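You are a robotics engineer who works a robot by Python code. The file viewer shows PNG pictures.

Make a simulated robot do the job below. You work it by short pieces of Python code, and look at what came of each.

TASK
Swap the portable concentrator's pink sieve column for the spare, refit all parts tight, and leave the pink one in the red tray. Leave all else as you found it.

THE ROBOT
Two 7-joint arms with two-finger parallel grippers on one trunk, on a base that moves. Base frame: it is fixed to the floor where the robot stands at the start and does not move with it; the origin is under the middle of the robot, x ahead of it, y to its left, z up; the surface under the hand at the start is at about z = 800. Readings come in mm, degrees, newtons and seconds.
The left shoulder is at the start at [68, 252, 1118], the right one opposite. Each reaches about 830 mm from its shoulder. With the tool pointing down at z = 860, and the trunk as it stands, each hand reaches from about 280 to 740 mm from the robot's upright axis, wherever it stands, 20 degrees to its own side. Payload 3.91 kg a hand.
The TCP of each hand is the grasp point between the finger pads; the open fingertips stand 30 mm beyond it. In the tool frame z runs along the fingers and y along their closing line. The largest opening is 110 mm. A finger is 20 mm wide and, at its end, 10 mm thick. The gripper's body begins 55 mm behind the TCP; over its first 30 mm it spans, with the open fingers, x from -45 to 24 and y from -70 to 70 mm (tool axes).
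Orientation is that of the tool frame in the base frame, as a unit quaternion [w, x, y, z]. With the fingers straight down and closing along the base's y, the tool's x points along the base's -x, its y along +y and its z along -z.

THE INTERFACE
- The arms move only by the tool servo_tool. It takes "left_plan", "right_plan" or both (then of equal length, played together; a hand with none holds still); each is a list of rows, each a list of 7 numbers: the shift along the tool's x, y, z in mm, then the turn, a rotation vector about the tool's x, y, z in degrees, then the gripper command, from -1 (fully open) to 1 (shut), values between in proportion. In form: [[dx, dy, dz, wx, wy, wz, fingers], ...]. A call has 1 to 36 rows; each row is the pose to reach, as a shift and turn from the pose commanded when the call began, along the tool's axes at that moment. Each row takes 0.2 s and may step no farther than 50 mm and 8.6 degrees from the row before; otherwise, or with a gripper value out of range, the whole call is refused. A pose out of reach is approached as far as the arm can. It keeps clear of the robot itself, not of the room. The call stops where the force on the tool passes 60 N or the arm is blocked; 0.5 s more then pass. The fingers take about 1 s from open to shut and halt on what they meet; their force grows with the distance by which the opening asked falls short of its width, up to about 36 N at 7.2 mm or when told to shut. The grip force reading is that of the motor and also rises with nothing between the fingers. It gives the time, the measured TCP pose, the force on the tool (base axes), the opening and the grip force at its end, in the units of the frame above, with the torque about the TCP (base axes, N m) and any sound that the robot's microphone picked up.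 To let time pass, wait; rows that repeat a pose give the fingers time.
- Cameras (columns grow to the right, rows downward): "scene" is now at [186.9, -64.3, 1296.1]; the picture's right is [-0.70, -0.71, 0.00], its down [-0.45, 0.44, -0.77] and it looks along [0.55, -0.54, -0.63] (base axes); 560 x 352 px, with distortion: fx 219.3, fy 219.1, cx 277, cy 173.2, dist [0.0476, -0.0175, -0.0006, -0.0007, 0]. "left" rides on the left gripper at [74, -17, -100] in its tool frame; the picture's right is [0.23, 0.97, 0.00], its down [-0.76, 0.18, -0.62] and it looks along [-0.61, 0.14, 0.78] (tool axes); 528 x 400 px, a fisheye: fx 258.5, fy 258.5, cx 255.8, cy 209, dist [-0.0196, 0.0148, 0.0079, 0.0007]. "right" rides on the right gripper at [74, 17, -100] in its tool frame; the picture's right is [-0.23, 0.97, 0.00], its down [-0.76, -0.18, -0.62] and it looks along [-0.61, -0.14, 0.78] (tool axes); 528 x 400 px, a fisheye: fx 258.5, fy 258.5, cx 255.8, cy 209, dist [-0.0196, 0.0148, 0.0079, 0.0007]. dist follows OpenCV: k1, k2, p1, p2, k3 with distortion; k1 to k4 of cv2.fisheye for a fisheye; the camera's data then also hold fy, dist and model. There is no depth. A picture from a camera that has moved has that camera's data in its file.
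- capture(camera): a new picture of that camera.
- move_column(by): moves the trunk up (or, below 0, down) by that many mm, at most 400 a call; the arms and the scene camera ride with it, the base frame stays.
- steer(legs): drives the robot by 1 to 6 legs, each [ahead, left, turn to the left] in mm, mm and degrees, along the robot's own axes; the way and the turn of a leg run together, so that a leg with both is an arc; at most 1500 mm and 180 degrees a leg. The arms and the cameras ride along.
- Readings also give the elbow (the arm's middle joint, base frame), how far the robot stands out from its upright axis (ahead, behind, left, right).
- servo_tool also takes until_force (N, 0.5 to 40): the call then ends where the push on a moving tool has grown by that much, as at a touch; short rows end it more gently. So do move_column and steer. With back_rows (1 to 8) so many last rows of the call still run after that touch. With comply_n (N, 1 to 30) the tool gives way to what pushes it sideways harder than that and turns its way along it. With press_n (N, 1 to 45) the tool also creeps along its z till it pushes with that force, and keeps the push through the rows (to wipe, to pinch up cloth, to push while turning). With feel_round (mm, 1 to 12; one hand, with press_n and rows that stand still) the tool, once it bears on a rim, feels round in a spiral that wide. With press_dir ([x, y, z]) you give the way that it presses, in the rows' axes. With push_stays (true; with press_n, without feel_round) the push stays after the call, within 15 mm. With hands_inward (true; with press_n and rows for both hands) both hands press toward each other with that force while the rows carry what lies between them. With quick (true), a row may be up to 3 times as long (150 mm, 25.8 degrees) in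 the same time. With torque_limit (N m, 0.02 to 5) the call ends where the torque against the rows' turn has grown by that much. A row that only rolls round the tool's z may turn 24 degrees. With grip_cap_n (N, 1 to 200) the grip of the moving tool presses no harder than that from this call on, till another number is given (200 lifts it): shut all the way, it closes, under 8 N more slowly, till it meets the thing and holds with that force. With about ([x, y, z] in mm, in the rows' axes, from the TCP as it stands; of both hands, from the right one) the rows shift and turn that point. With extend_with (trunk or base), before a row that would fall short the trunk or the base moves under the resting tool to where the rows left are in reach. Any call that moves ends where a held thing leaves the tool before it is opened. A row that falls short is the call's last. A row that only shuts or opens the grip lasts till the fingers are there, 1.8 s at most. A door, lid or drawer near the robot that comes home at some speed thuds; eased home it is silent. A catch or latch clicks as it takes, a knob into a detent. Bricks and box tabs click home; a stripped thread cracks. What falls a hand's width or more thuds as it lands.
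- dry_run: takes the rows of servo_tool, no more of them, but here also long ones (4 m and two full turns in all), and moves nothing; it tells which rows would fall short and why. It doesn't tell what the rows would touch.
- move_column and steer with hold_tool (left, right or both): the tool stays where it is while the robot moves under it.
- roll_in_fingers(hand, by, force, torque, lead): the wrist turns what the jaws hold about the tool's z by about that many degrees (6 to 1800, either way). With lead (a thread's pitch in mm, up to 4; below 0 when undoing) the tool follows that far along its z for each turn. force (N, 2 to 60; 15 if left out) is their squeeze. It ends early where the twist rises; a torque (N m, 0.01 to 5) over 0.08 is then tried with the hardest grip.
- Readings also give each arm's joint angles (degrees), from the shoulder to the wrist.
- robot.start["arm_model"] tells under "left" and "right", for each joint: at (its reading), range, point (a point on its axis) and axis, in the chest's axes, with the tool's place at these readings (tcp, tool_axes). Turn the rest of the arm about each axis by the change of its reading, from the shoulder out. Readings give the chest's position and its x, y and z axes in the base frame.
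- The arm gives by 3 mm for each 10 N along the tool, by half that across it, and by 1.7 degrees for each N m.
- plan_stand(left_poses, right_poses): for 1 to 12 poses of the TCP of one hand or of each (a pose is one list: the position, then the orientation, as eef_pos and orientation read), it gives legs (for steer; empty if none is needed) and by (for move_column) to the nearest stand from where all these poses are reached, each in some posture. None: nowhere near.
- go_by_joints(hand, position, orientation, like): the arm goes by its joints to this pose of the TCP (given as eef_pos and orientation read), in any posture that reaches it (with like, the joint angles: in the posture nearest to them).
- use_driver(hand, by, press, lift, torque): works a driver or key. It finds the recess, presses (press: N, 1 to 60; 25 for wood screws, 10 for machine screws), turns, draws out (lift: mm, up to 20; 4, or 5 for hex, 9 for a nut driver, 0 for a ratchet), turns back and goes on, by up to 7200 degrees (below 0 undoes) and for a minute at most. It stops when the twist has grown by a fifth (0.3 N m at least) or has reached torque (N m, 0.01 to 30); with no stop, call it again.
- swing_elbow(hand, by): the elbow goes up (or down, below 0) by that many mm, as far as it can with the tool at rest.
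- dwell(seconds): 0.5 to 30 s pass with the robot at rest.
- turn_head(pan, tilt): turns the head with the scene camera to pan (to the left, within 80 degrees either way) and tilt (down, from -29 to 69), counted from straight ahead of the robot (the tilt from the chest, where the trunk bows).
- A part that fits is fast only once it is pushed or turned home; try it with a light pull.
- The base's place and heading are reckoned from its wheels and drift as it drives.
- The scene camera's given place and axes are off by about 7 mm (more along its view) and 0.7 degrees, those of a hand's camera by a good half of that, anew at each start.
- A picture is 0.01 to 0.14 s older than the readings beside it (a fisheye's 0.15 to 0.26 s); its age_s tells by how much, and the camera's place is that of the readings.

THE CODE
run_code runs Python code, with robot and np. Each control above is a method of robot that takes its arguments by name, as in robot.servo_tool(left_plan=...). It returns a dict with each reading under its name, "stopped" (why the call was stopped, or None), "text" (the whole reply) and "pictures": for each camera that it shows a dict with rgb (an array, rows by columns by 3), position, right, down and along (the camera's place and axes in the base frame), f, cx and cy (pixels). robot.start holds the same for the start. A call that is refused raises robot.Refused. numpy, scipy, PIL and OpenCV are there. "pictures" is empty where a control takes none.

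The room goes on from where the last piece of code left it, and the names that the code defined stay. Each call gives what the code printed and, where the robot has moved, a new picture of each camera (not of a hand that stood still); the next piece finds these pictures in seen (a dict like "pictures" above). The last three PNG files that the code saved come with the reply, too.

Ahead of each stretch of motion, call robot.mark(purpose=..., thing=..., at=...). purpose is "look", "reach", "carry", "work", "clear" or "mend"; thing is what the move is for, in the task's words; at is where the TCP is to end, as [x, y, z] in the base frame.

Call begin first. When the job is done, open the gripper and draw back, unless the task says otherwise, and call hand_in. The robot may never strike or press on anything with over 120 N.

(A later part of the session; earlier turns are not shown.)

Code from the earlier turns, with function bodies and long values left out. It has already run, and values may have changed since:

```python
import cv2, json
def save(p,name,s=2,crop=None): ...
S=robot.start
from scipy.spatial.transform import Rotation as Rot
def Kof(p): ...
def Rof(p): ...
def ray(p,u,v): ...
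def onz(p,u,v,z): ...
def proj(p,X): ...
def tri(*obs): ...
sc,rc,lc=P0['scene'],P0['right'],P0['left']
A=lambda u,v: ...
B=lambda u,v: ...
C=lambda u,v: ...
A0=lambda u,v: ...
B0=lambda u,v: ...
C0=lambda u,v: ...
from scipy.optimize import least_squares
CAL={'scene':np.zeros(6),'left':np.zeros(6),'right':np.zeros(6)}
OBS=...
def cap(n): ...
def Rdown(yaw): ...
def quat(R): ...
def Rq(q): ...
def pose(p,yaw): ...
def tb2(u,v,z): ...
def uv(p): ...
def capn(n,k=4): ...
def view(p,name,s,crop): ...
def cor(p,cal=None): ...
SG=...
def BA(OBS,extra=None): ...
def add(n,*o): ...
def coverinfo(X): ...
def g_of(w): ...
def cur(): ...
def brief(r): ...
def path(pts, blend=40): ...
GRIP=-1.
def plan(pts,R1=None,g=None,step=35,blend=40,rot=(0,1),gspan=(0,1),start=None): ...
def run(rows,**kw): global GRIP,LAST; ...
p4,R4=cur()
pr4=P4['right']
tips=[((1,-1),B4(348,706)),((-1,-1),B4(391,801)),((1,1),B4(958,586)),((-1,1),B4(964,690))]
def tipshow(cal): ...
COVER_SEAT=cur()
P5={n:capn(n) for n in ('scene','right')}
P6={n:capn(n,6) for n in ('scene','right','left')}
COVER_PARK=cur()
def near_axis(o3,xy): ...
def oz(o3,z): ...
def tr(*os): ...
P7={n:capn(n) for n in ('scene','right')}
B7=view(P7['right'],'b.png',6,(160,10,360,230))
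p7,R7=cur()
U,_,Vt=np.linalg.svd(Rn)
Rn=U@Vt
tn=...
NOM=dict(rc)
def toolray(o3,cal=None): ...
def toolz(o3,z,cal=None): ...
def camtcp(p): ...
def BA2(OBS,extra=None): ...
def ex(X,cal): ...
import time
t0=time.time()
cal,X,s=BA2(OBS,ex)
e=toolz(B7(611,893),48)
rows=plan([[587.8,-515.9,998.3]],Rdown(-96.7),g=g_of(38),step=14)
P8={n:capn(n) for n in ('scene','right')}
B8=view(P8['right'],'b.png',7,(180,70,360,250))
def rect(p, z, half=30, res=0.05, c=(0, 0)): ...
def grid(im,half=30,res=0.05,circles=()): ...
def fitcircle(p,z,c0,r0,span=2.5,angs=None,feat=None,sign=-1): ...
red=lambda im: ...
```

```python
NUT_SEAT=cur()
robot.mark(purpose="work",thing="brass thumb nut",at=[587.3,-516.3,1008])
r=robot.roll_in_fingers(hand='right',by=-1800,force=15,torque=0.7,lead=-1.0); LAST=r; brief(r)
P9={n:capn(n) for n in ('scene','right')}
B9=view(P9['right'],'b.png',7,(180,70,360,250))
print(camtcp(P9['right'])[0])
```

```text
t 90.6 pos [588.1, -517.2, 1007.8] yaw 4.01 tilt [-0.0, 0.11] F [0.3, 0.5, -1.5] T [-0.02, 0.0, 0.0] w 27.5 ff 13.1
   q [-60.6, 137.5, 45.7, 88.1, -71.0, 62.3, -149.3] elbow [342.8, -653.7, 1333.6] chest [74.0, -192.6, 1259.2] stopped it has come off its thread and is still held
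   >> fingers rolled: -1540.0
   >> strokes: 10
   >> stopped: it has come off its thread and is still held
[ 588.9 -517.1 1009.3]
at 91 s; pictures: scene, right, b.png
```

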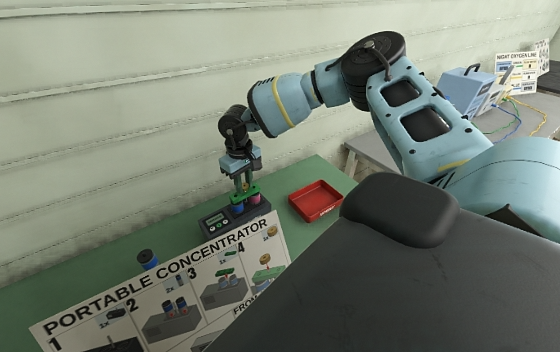

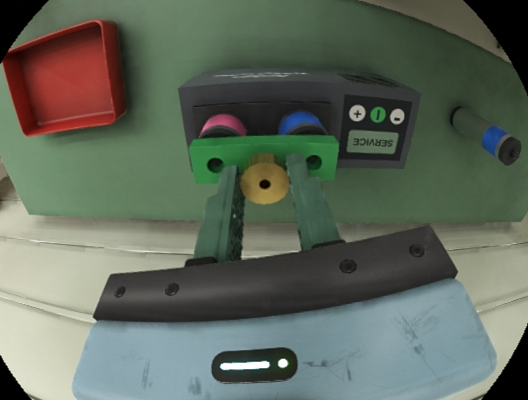

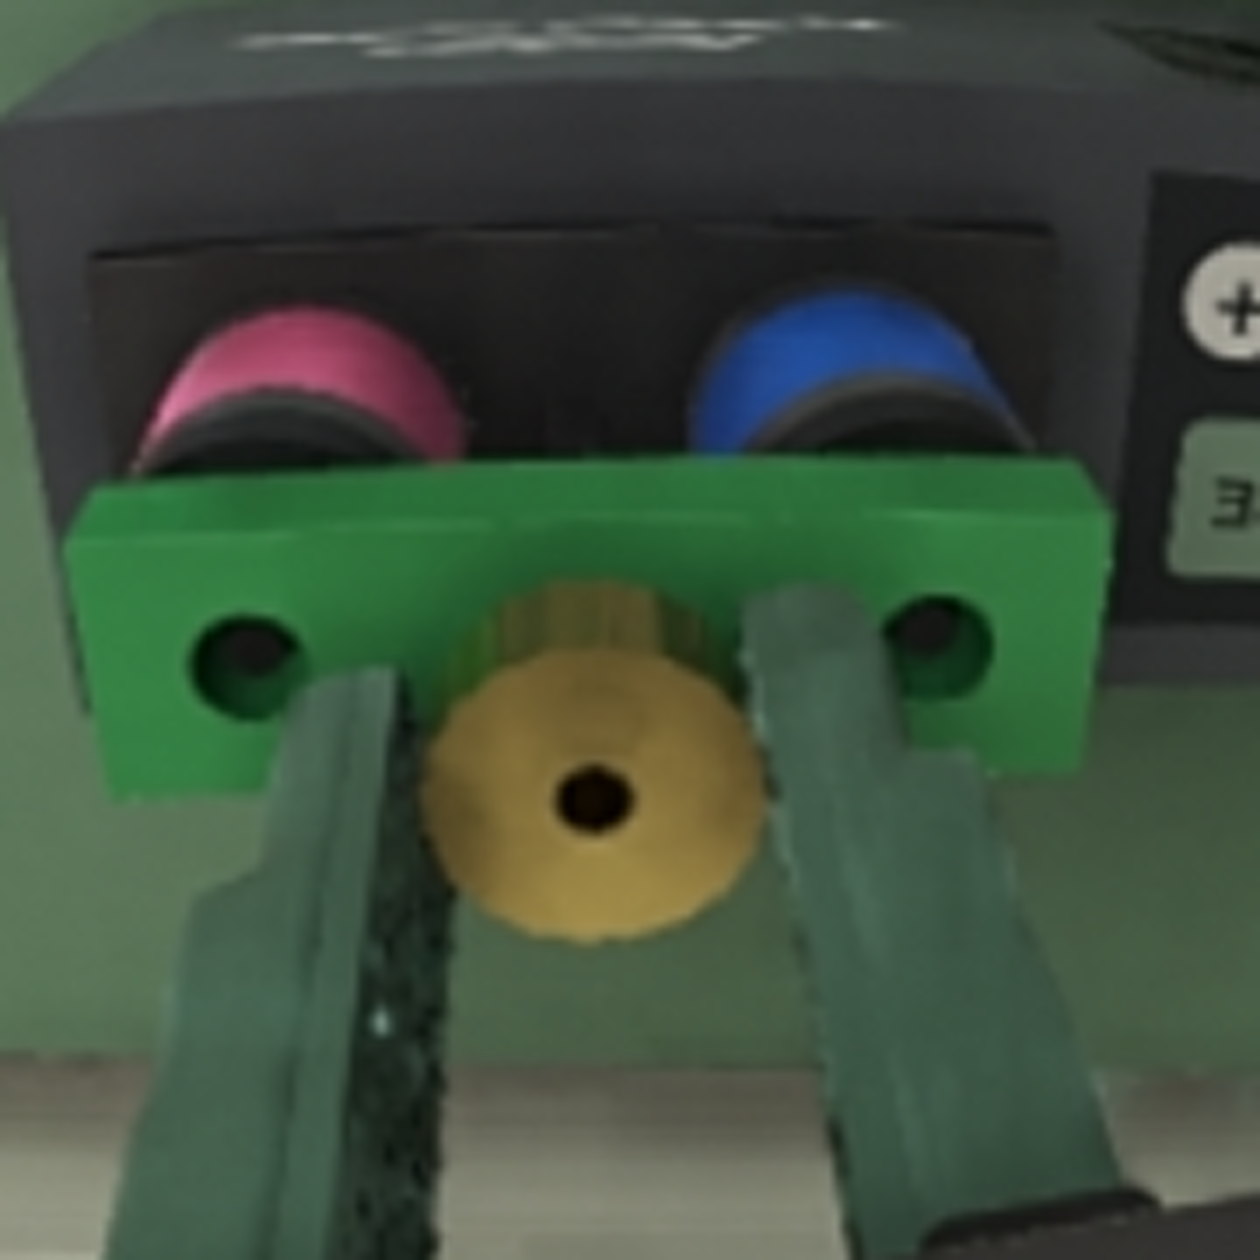

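```python
NUT_OFF=cur()
for z in (18,19,20): print(z,fitcircle(P9['right'],z,(0,0),14,feat=red))
add('hole L',B8(517,365),B9(936,648)); add('hole R',B8(660,966),B9(249,668))
add('nut top',B8(602,789))
add('bar FL',B8(300,225),B9(1116,516)); add('bar BL',B8(651,150),B9(1083,771)); add('bar FR',B8(557,1110),B9(64,544)); add('bar BR',B8(819,1064),B9(111,802))
add('plus btn',B9(1240,301))
cal,X,s=BA2(OBS,ex); CAL.update(cal)
print({k:v.round(2).tolist() for k,v in cal.items()},np.sqrt(np.mean(s.fun**2)))
for k in ('nut top','hole L','hole R','bar FL','bar BL','bar FR','bar BR','spare top'): print(k,X[k])
d=X['hole L']-X['hole R']; print(np.linalg.norm(d),np.degrees(np.arctan2(d[1],d[0]))-90)
NP=tb2(390,-570,832)
robot.mark(purpose="carry",thing="brass thumb nut",at=NP.round().tolist())
p,R=cur()
rows=plan([[p[0],p[1],1062],tb2(590,-560,1050),tb2(390,-570,940),tb2(390,-570,846)],Rdown(-96.7),rot=(.1,.8),blend=[25,70,50],step=36)
print(len(rows)); d=robot.dry_run(right_plan=rows)['text']; print(d)
for row in rows:
    q=p+R@np.array(row[:3]); Rr=R@Rot.from_rotvec(np.radians(row[3:6])).as_matrix(); print(uv(q),uv(q+Rr@[85,20,-105]))
```

```text
18 ([0.29, -0.21], np.float64(27.88), 0.12)
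19 ([-0.35, -0.32], np.float64(28.11), 0.14)
20 ([-0.99, -0.43], np.float64(28.33), 0.14)
  big cover top FR scene [ 186.9  -64.3 1296.1] [0.9 1.1]
  big cover top FL right [ 354.4 -538.5 1365.5] [-0.3  1.1]
  big cover top BR right [ 354.4 -538.5 1365.5] [ 0.6 -0.9]
  big bar FL scene [ 165.3 -256.7 1447.3] [-0.7 -0.7]
  big bar BL scene [ 165.3 -256.7 1447.3] [-0.3 -1. ]
{'scene': [-10.95, 0.48, 1.5, -0.9, 0.42, 0.03], 'left': [1.39, 2.54, -0.71, -0.12, 0.12, -0.07], 'right': [-4.66, -0.34, -5.52, 0.01, -0.14, -0.04], 'drift': [-0.66, 0.42, 0.07, -0.02, -0.04, 0.15]} 0.8170403688869293
nut top [ 588.1 -516.8  980.8]
hole L [ 592.  -485.4  965.2]
hole R [ 584.1 -548.4  965.1]
bar FL [ 580.2 -468.   965.2]
bar BL [ 607.9 -471.5  965.1]
bar FR [ 568.2 -562.6  965.3]
bar BR [ 595.8 -565.9  965.3]
spare top [ 625.5 -220.7  912.8]
63.58993614904751 -7.150903782186418
20
every row is in reach
[ 669.7 -406.1 1014.6] [ 582.4 -407.6 1119.6]
[ 669.7 -406.1 1032.6] [ 582.4 -407.6 1137.6]
[ 664.9 -415.2 1058.1] [ 577.7 -415.8 1163.1]
[ 651.6 -440.9 1059.3] [ 565.2 -429.1 1164.3]
[ 638.2 -466.8 1057.3] [ 554.3 -442.9 1162.3]
[ 624.8 -492.8 1055.2] [ 545.1 -457.2 1160.3]
[ 610.  -517.8 1052.2] [ 536.1 -471.3 1157.3]
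[ 590.8 -538.9 1046. ] [ 524.3 -482.5 1151.1]
[ 567.7 -553.8 1036.2] [ 509.9 -488.5 1141.3]
[ 542.5 -561.5 1023.7] [ 494.5 -488.7 1128.7]
[ 516.8 -563.7 1009.8] [ 479.7 -484.7 1114.8]
[ 491.2 -564.9  995.7] [ 465.6 -481.5 1100.7]
[ 465.6 -566.2  981.6] [ 452.  -480.  1086.6]
[ 439.9 -567.5  967.5] [ 438.7 -480.2 1072.5]
[ 415.7 -568.7  951.3] [ 426.8 -482.1 1056.3]
[ 398.1 -569.6  928.2] [ 413.  -483.6 1033.2]
[ 390.5 -570.   900. ] [ 405.4 -483.9 1005. ]
[ 390.  -570.   870.8] [ 404.9 -484.   975.8]
[ 390.  -570.   852.8] [ 404.9 -484.   957.8]
[ 390. -570.  846.] [ 404.9 -484.   951. ]
at 91 s; pictures: scene
```

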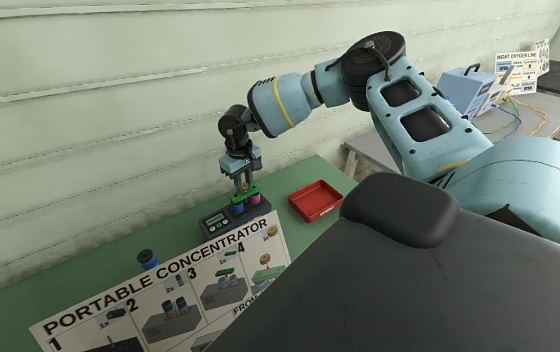

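```python
NP=tb2(390,-580,832)
robot.mark(purpose="carry",thing="brass thumb nut",at=NP.round().tolist())
rows=plan([[p[0],p[1],1062],tb2(590,-570,1050),tb2(390,-580,940),tb2(390,-580,845)],Rdown(-97),rot=(.1,.8),blend=[25,70,50],step=36)
r=run(rows)
if not r['stopped'] and r['right_gripper_width']>20:
    r=run([[0,0,2.*k,0,0,0,GRIP] for k in range(1,11)],until_force=3) if False else r
print(GRIP)
```

```text
t 95.0 pos [282.9, -639.6, 844.9] yaw -96.65 tilt [0.09, 0.08] F [0.4, 1.0, 0.0] T [-0.01, -0.04, -0.04] w 38.0 ff 0.2
   q [-36.7, 58.9, 15.3, 124.8, -127.6, 77.5, -60.5] elbow [-0.8, -734.5, 1120.6] chest [73.9, -192.5, 1259.3] stopped None
   >> right joints allow a turn about the tool's z of: [280.0, -120.0]
0.3090909090909091
at 95 s; pictures: scene, right
```

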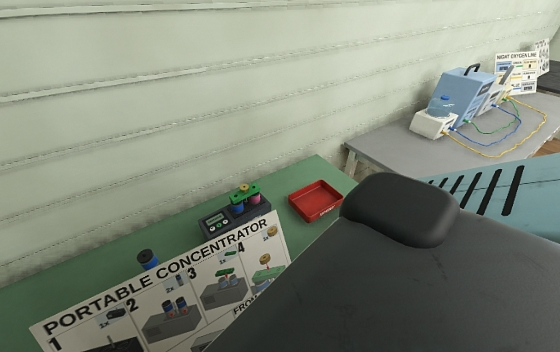

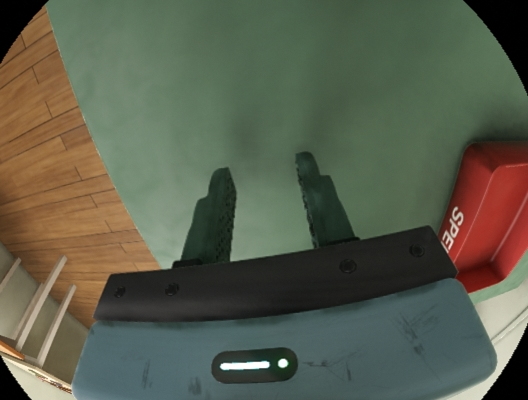

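```python
P10={n:capn(n,6) for n in ('scene','right')}
A10=view(P10['scene'],'a.png',12,(190,165,290,245))
print(proj(cor(P10['right']),[COVER_PARK[0]+[0,62,-76]]))
```

```text
[[314. 269.]]
at 95 s; pictures: a.png
```

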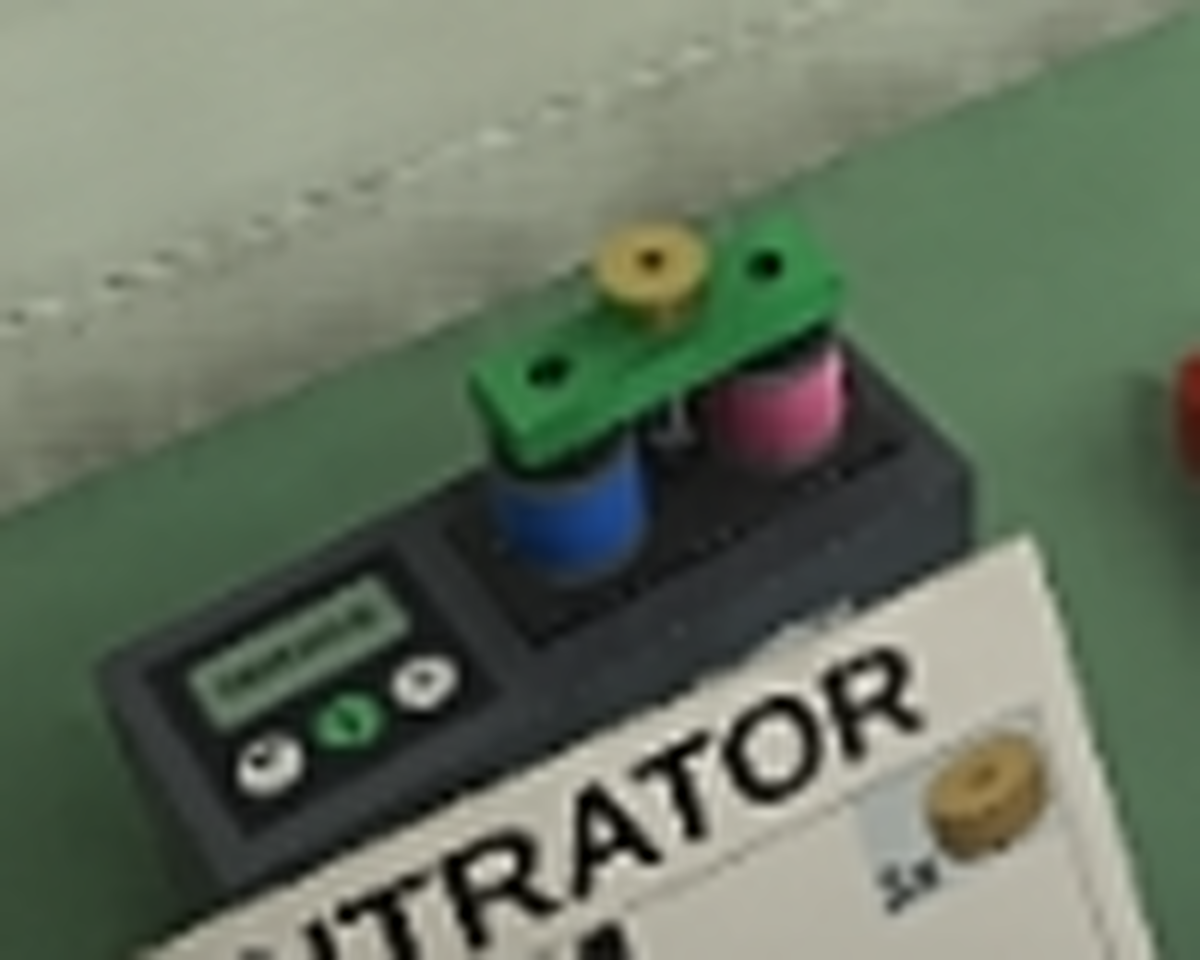

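```python
STUD=np.array([588.0,-516.7]); YAW=-97.1
def cur():
    # mean of the TCP reading and of the hand camera's place
    p,R=np.array(LAST['right_eef_pos'],float),Rq(LAST['right_orientation'])
    p2,R2=camtcp(cap('right'))
    if np.linalg.norm(p2-p)>5: print('readings differ',p,p2); return p2,R2
    return (p+p2)/2-[0,0,.4],Rot.from_matrix([R,R2]).mean().as_matrix()
robot.mark(purpose="mend",thing="brass thumb nut left on its stud",at=[588,-516.7,1004])
rows=plan([tb2(390,-580,940),tb2(590,-570,1050),[*STUD,1060],[*STUD,1004]],Rdown(YAW),g=g_of(44),blend=[50,70,22],step=36)
r=run(rows)
P11={n:capn(n) for n in ('right',)}
for z in (18,19,20): print(z,fitcircle(P11['right'],z,(0,0),14,feat=red))
print(cur()[0])
B11=view(P11['right'],'b.png',5,(180,70,360,250))
```

```text
t 99.1 pos [587.5, -516.3, 1003.7] yaw -97.22 tilt [-0.33, -0.14] F [-0.6, 0.2, -0.3] T [-0.01, -0.01, 0.0] w 44.3 ff 0.0
   q [-58.1, 140.6, 39.5, 87.8, -66.6, 58.4, -49.4] elbow [351.0, -641.2, 1346.8] chest [73.0, -192.0, 1260.8] stopped None
   >> right joints allow a turn about the tool's z of: [220.0, -120.0]
18 ([0.67, 1.01], np.float64(27.86), 0.1)
19 ([0.03, 0.91], np.float64(28.09), 0.1)
20 ([-0.61, 0.81], np.float64(28.32), 0.1)
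[ 586.9 -516.5 1003.9]
at 99 s; pictures: scene, right, b.png
```

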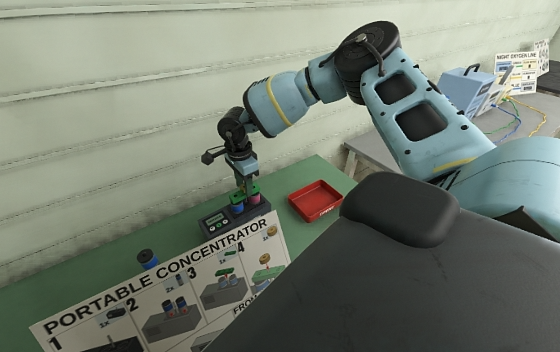

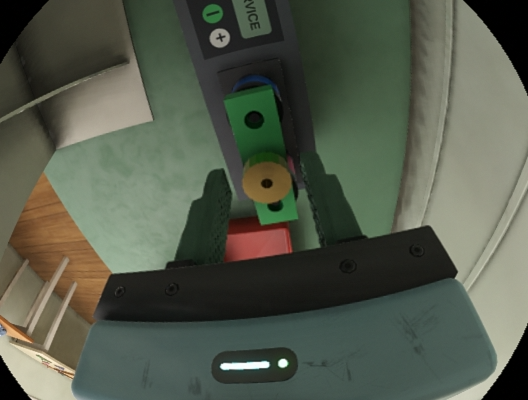

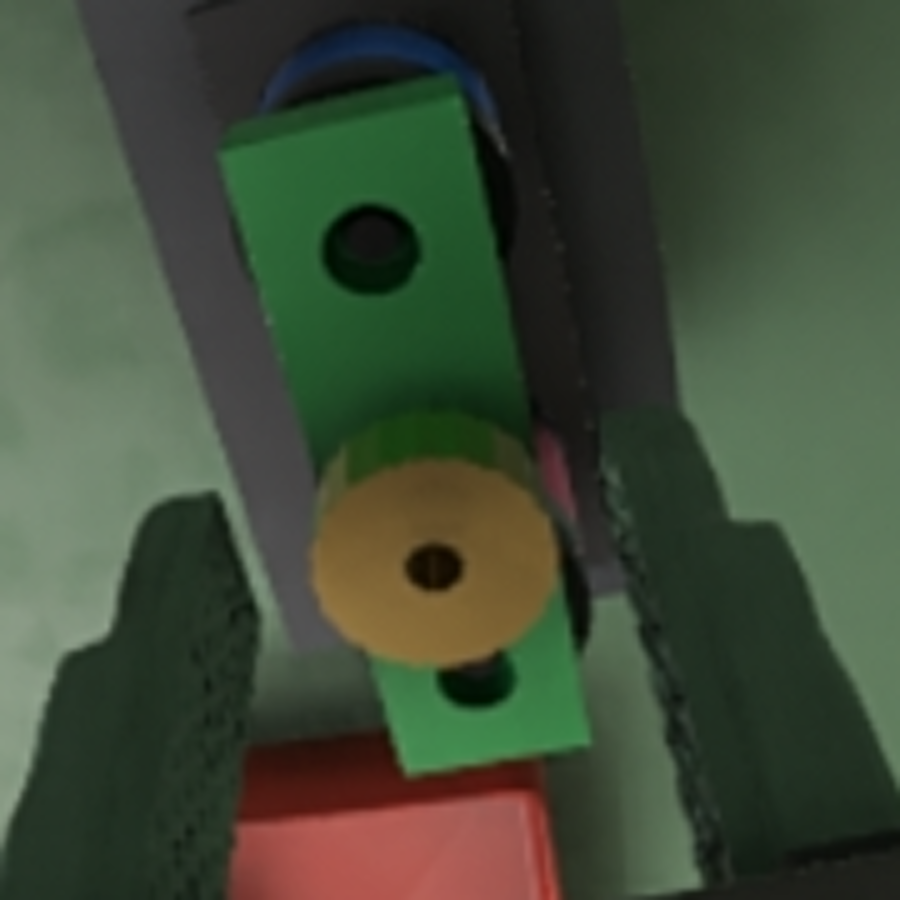

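```python
r=run([[0,0.7,0,0,0,0,g_of(32)],[0,0.7,0,0,0,0,1]],grip_cap_n=20)
NUT_START=cur(); print(NUT_START[0]); P12=capn('right')
for z in (18,19): print(z,fitcircle(P12,z,(0,0),14,feat=red))
r=run([[0,0,-z,0,0,0,1] for z in (2,5,9,14,19)],until_force=6)
P13=capn('right'); B13=view(P13,'b.png',5,(180,70,360,250))
for z in (18,19): print(z,fitcircle(P13,z,(0,0),14,feat=red))
```

```text
t 100.4 pos [586.5, -516.7, 1003.1] yaw -97.22 tilt [-0.33, -0.14] F [-0.5, -0.2, 1.1] T [0.0, -0.03, 0.01] w 26.7 ff 18.0
   q [-58.2, 140.6, 39.5, 87.6, -66.6, 58.5, -49.6] elbow [351.0, -641.2, 1346.8] chest [72.9, -192.1, 1260.7] stopped None
   >> right joints allow a turn about the tool's z of: [220.0, -120.0]
[ 587.3 -516.6 1003.9]
18 ([0.44, -0.28], np.float64(28.04), 0.15)
19 ([-0.2, -0.4], np.float64(28.27), 0.15)
t 101.8 pos [588.1, -516.4, 1024.1] yaw -97.22 tilt [-0.33, -0.14] F [-0.7, 0.1, -0.4] T [0.02, 0.02, -0.04] w 26.7 ff 17.6
   q [-55.9, 140.3, 39.7, 87.9, -65.5, 60.6, -50.1] elbow [347.2, -642.0, 1355.6] chest [72.9, -192.1, 1260.7] stopped None
   >> right joints allow a turn about the tool's z of: [220.0, -120.0]
18 ([0.42, -0.31], np.float64(28.0), 0.18)
19 ([-0.22, -0.42], np.float64(28.23), 0.18)
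at 102 s; pictures: scene, right, b.png
```

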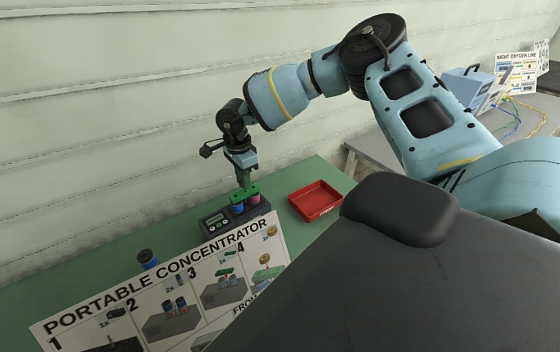

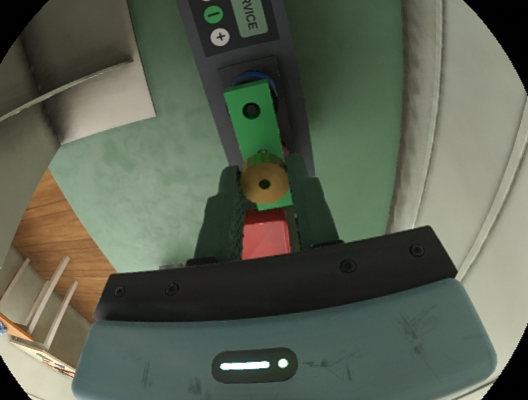

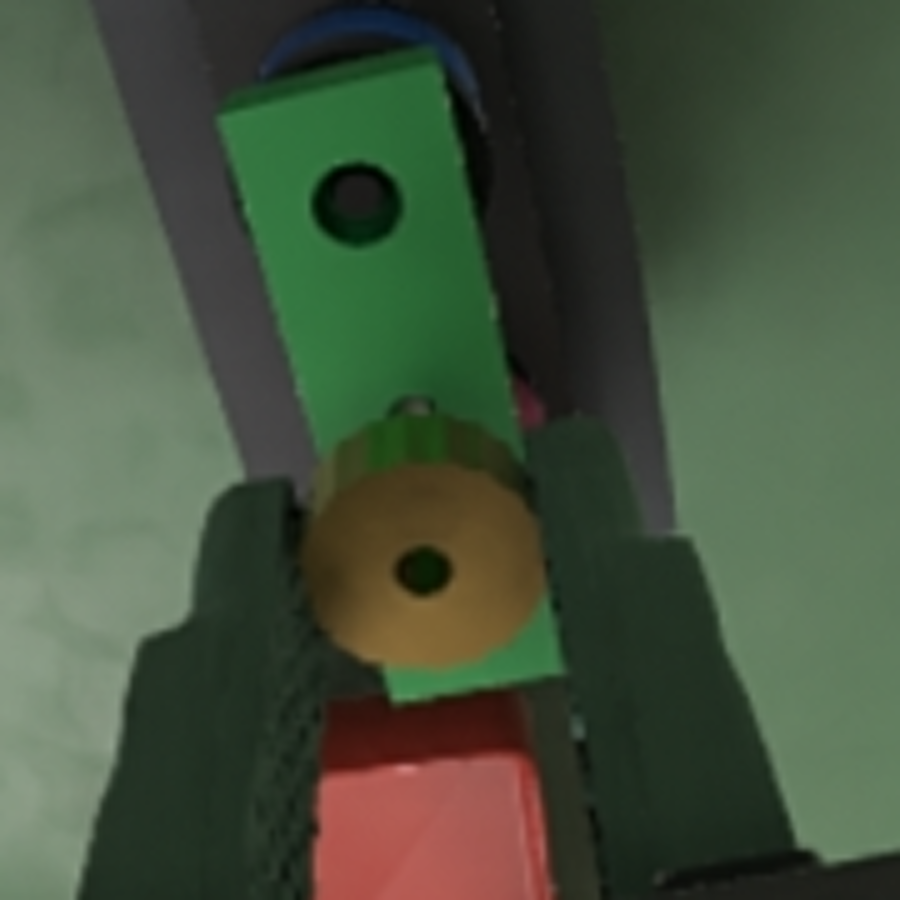

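```python
assert GRIP==1
robot.mark(purpose="carry",thing="brass thumb nut",at=NP.round().tolist())
p,R=cur()
rows=plan([[p[0],p[1],1045],tb2(590,-570,1040),tb2(390,-580,935),tb2(390,-580,842)],Rdown(YAW),blend=[20,70,50],step=36)
r=run(rows)
assert not r['stopped'] and r['right_gripper_width']>20
r=run([[0,0,1.5*k,0,0,0,1] for k in range(1,13)],until_force=2.5)
P14=capn('right'); B14=view(P14,'b.png',5,(180,70,360,250))
for z in (17,18,19): print(z,fitcircle(P14,z,(0,0),14,feat=red))
print(cur()[0])
```

```text
t 105.5 pos [281.7, -638.4, 839.8] yaw -97.22 tilt [0.17, 0.15] F [0.2, -0.1, -0.1] T [-0.03, 0.01, 0.04] w 26.7 ff 17.5
   q [-35.9, 58.3, 14.2, 124.3, -128.4, 77.3, -60.1] elbow [-2.4, -732.5, 1112.6] chest [74.5, -193.3, 1259.6] stopped None
   >> right joints allow a turn about the tool's z of: [280.0, -130.0]
t 107.3 pos [282.4, -639.6, 832.6] yaw -97.22 tilt [0.17, 0.15] F [-0.4, 0.1, -0.3] T [-0.02, -0.01, -0.01] w 26.7 ff 17.9
   q [-34.8, 58.2, 12.3, 123.3, -129.1, 76.5, -60.2] elbow [0.0, -733.1, 1111.8] chest [74.5, -193.2, 1259.6] stopped stopped in row 7 (right hand): the force on the tool changed by as much as was asked; the commanded pose now lies on the row's line, as far along as the tool got
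   >> right joints allow a turn about the tool's z of: [280.0, -130.0]
   >> stopped in row 7 (right hand): the force on the tool changed by as much as was asked; the commanded pose now lies on the row's line, as far along as the tool got
17 ([1.1, -0.21], np.float64(27.84), 0.14)
18 ([0.46, -0.33], np.float64(28.07), 0.14)
19 ([-0.18, -0.44], np.float64(28.3), 0.14)
[ 282.7 -639.5  832.7]
at 107 s; pictures: scene, right, b.png
```

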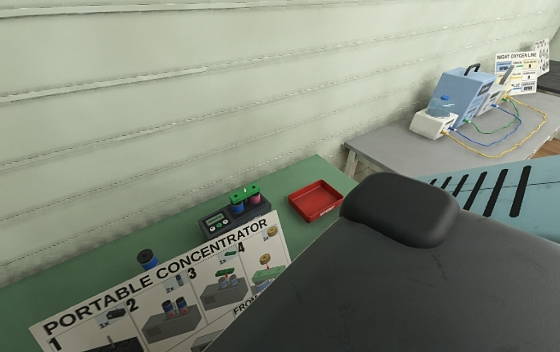

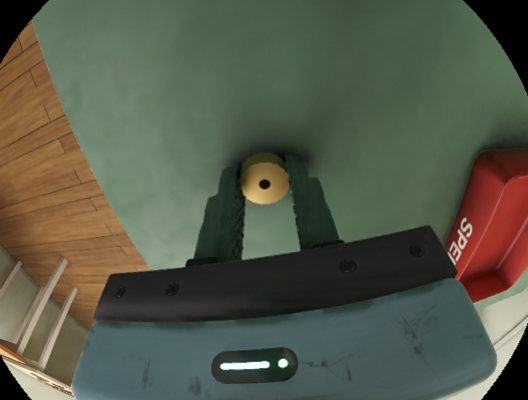

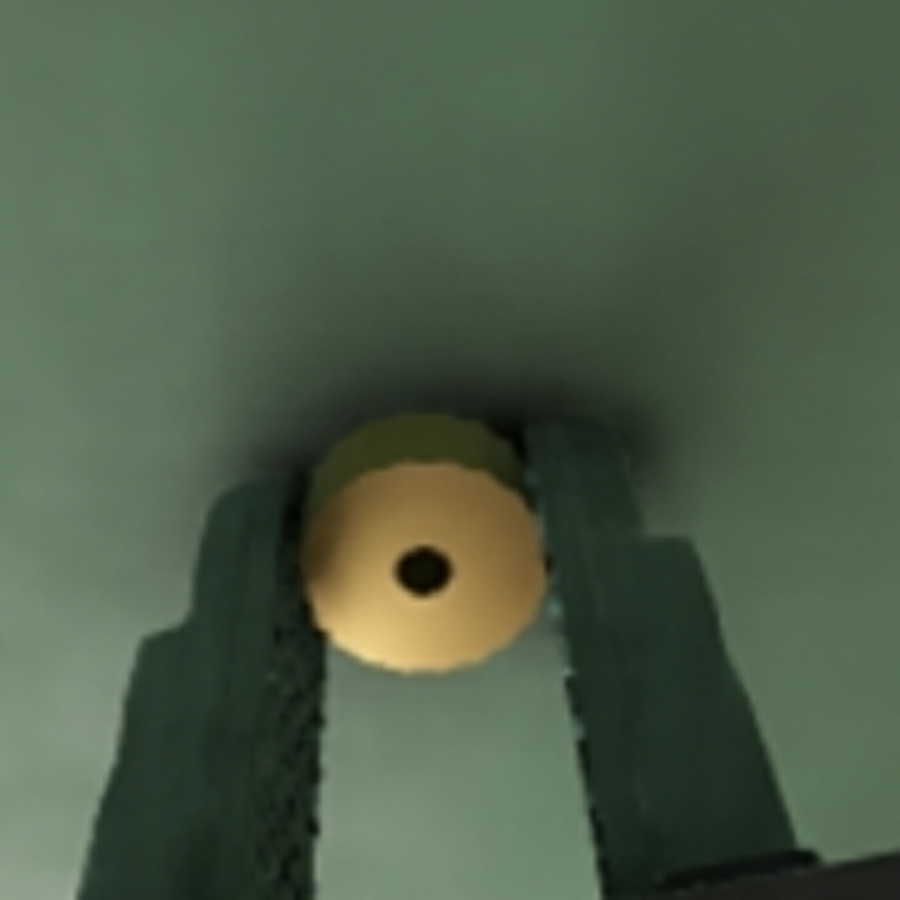

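```python
NUT_PARK=cur()
print('bar bottom',near_axis(B9(1078,459),X['bar FL'][:2]),near_axis(B9(96,488),X['bar FR'][:2]))
zb=(near_axis(B9(1078,459),X['bar FL'][:2])[2]+near_axis(B9(96,488),X['bar FR'][:2])[2])/2
zg=float(np.clip(zb+31.5,980,987)); print(zg)
robot.mark(purpose="clear",thing="brass thumb nut",at=[283,-640,900])
r=run([[0,0,0,0,0,0,g_of(42)]])
P15=capn('right')
for z in (17,18,19): print(z,fitcircle(P15,z,(0,0),14,feat=red))
robot.mark(purpose="reach",thing="green clamp bar",at=[588,-516.7,round(zg)])
p,R=cur()
rows=plan([[p[0],p[1],935],tb2(590,-570,1040),[*STUD,1045],[*STUD,zg]],Rdown(YAW),blend=[50,70,22],step=36)
r=run(rows)
P16=capn('right'); B16=view(P16,'b.png',7,(180,70,360,260)); print(cur()[0])
```

```text
bar bottom [ 580.  -467.6  954.4] [ 568.8 -561.8  953.4]
985.4195600054333
t 107.9 pos [282.5, -639.7, 832.7] yaw -97.22 tilt [0.17, 0.15] F [0.0, 0.2, 0.5] T [0.01, -0.02, 0.0] w 41.4 ff 0.1
   q [-34.8, 58.2, 12.3, 123.3, -129.1, 76.6, -60.1] elbow [0.0, -733.1, 1111.8] chest [74.6, -193.2, 1259.6] stopped None
   >> right_mean force: [0.05, -0.17, 0.08]
   >> right joints allow a turn about the tool's z of: [280.0, -130.0]
17 ([1.24, -0.25], np.float64(27.97), 0.1)
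18 ([0.6, -0.36], np.float64(28.2), 0.1)
19 ([-0.04, -0.47], np.float64(28.43), 0.1)
t 111.9 pos [587.3, -513.9, 985.5] yaw -97.22 tilt [0.09, 0.08] F [-0.2, -0.5, 0.3] T [-0.03, -0.03, 0.01] w 41.4 ff 0.0
   q [-59.5, 141.7, 37.9, 87.5, -66.5, 55.3, -49.2] elbow [355.4, -634.5, 1338.7] chest [74.4, -193.1, 1259.8] stopped None
   >> right joints allow a turn about the tool's z of: [220.0, -120.0]
[ 587.6 -514.4  985.3]
at 112 s; pictures: scene, right, b.png
```

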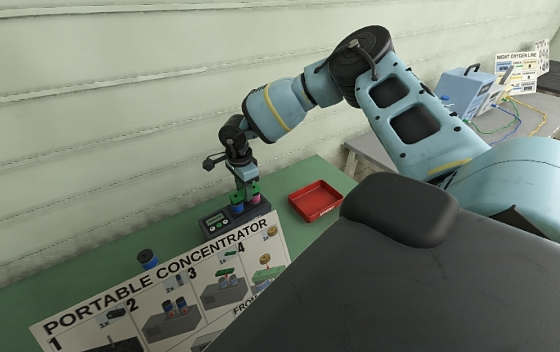

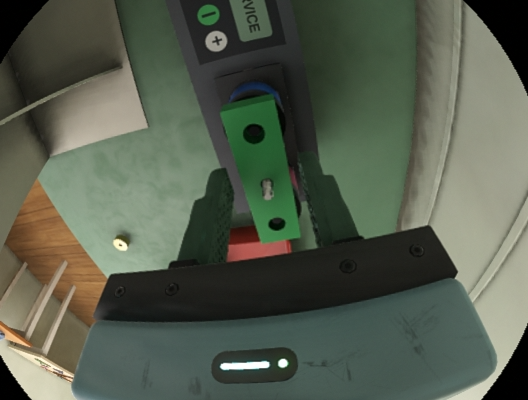

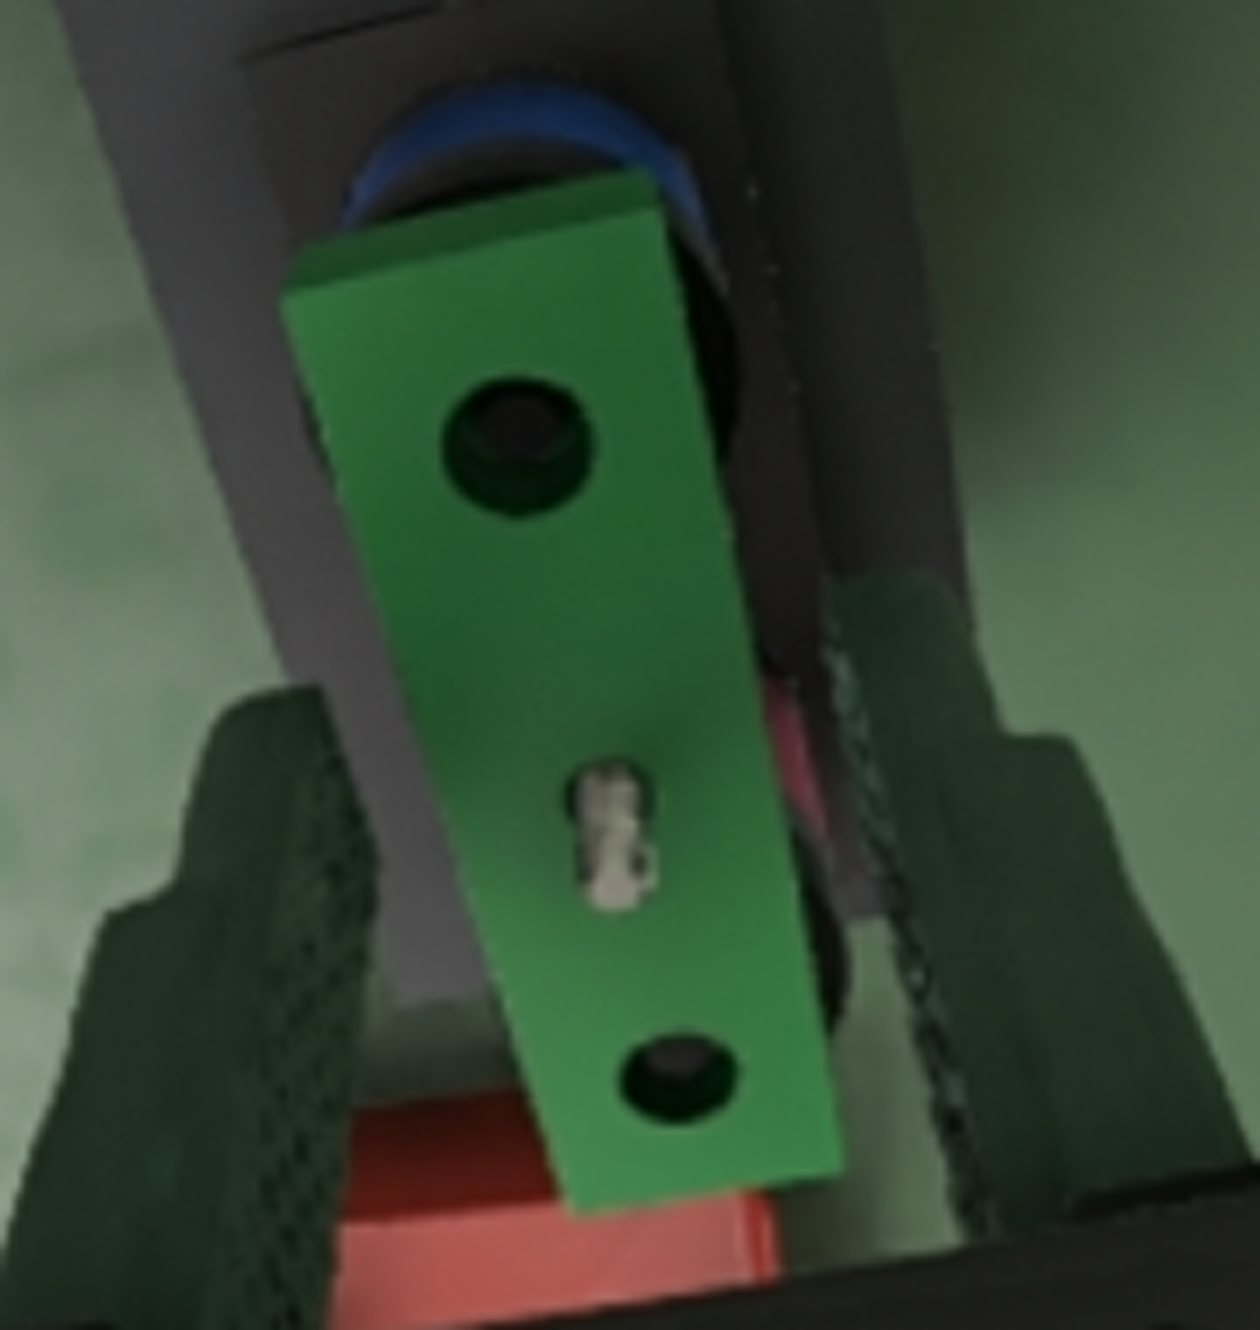

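```python
hs=[toolz(B16(*q),20.2) for q in ((518,447),(609,799),(679,1078))]; print(hs, 'stud top',[toolz(B16(615,882),z) for z in (8,10,12)])
dx,dy=hs[1][:2]; dx=float(np.clip(dx,-3,3)); dy=float(np.clip(dy+.3,-2,2))
r=run([[dx,dy,0,0,0,0,g_of(33)],[dx,dy,0,0,0,0,1]],grip_cap_n=28)
BAR_SEAT=cur(); print(BAR_SEAT[0]); P17=capn('right')
robot.mark(purpose="work",thing="green clamp bar",at=[588,-516.7,1020])
r=run([[0,0,-z,0,0,0,1] for z in (2,5,9,14,19,24,29,34)],until_force=15)
P18=capn('right'); print(cur()[0])
B17=view(P17,'a.png',5,(180,30,360,260));B18=view(P18,'b.png',5,(180,30,360,260))
```

```text
[array([30.7,  0.6, 20.2]), array([-1.1,  0.7, 20.2]), array([-32.4,   0.8,  20.2])] stud top [array([-0.7,  0.9,  8. ]), array([-2.1,  0.6, 10. ]), array([-3.6,  0.4, 12. ])]
t 112.9 pos [587.5, -514.6, 984.8] yaw -97.22 tilt [0.09, 0.08] F [0.0, -0.4, 0.5] T [0.01, 0.0, 0.06] w 27.3 ff 24.4
   q [-59.6, 141.6, 37.9, 87.3, -66.5, 55.3, -49.5] elbow [352.3, -637.2, 1339.9] chest [74.3, -193.3, 1259.8] stopped None
   >> right joints allow a turn about the tool's z of: [220.0, -120.0]
[ 587.6 -516.   984.5]
t 114.9 pos [588.3, -517.8, 1019.5] yaw -97.22 tilt [0.17, 0.15] F [1.1, 0.1, -0.6] T [0.01, -0.01, 0.03] w 27.4 ff 24.6
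   q [-55.4, 140.8, 38.2, 88.3, -64.8, 58.8, -50.3] elbow [344.4, -639.3, 1354.9] chest [74.1, -193.2, 1259.8] stopped None
   >> right joints allow a turn about the tool's z of: [220.0, -120.0]
[ 588.4 -517.8 1019.8]
at 115 s; pictures: scene, right, a.png, b.png
```

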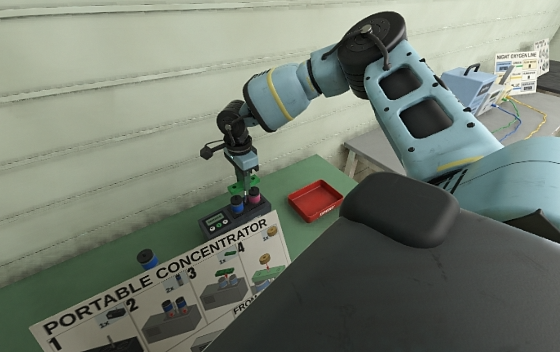

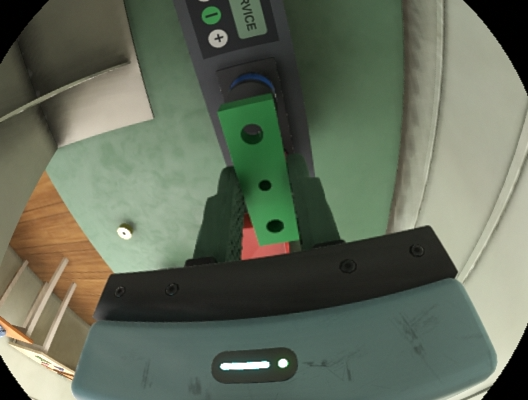

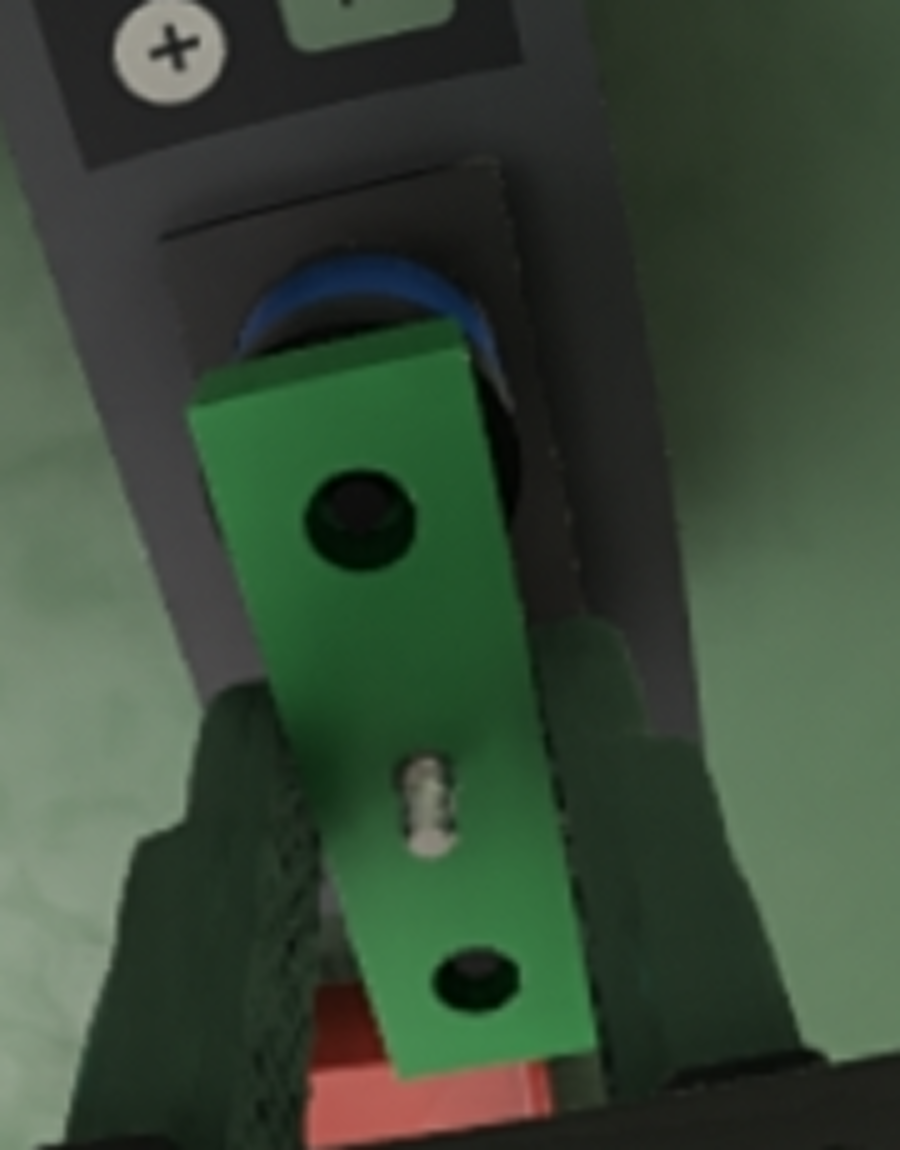

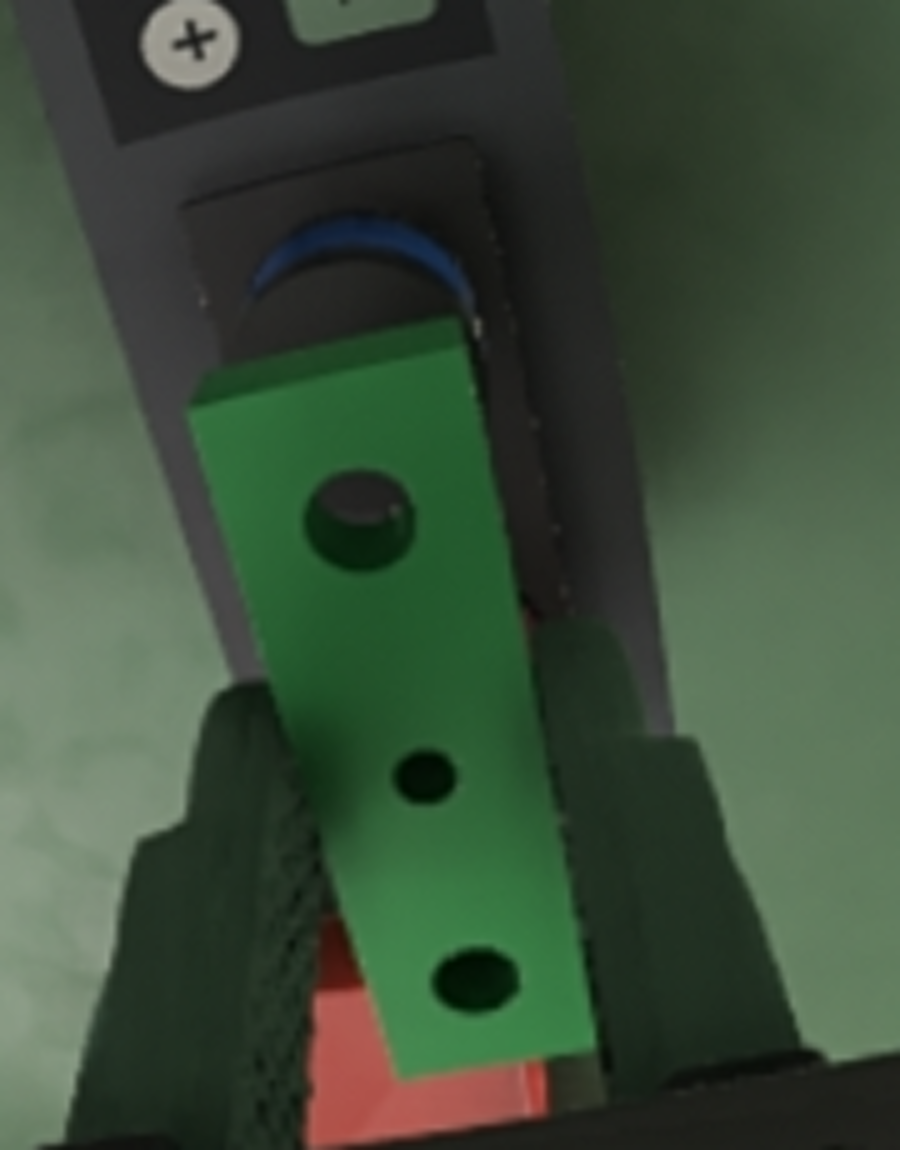

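```python
BP=tb2(472,-595,832)
robot.mark(purpose="carry",thing="green clamp bar",at=BP.round().tolist())
p,R=cur()
rows=plan([[p[0],p[1],1038],tb2(600,-575,1032),tb2(472,-595,940),tb2(472,-595,841)],Rdown(YAW),blend=[18,60,50],step=36)
r=run(rows)
assert not r['stopped'] and r['right_gripper_width']>20
r=run([[0,0,1.5*k,0,0,0,1] for k in range(1,13)],until_force=2.5)
P19={n:capn(n,6) for n in ('scene','right','left')}
A19=view(P19['scene'],'a.png',12,(190,165,290,245))
C19=view(P19['left'],'c.png',10,(0,95,100,185))
BAR_PARK=cur(); print(BAR_PARK[0])
```

```text
t 118.4 pos [360.8, -671.0, 841.7] yaw -96.65 tilt [-0.25, -0.07] F [-1.0, 0.9, -1.0] T [0.0, 0.02, -0.01] w 27.4 ff 25.0
   q [-10.3, 72.2, -10.1, 110.1, -117.4, 70.6, -59.5] elbow [89.3, -760.5, 1150.0] chest [73.5, -192.3, 1260.5] stopped None
   >> right joints allow a turn about the tool's z of: [280.0, -110.0]
t 120.6 pos [361.1, -669.7, 832.0] yaw -96.65 tilt [-0.25, -0.07] F [0.1, 0.0, 0.7] T [0.01, 0.0, 0.06] w 27.4 ff 24.0
   q [-9.2, 70.7, -11.4, 109.1, -118.5, 70.5, -60.0] elbow [90.3, -755.9, 1140.1] chest [73.7, -192.3, 1260.5] stopped stopped in row 9 (right hand): the force on the tool changed by as much as was asked; the commanded pose now lies on the row's line, as far along as the tool got
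   >> right joints allow a turn about the tool's z of: [280.0, -110.0]
   >> stopped in row 9 (right hand): the force on the tool changed by as much as was asked; the commanded pose now lies on the row's line, as far along as the tool got
[ 361.  -669.3  831.8]
at 121 s; pictures: scene, right, a.png, c.png
```

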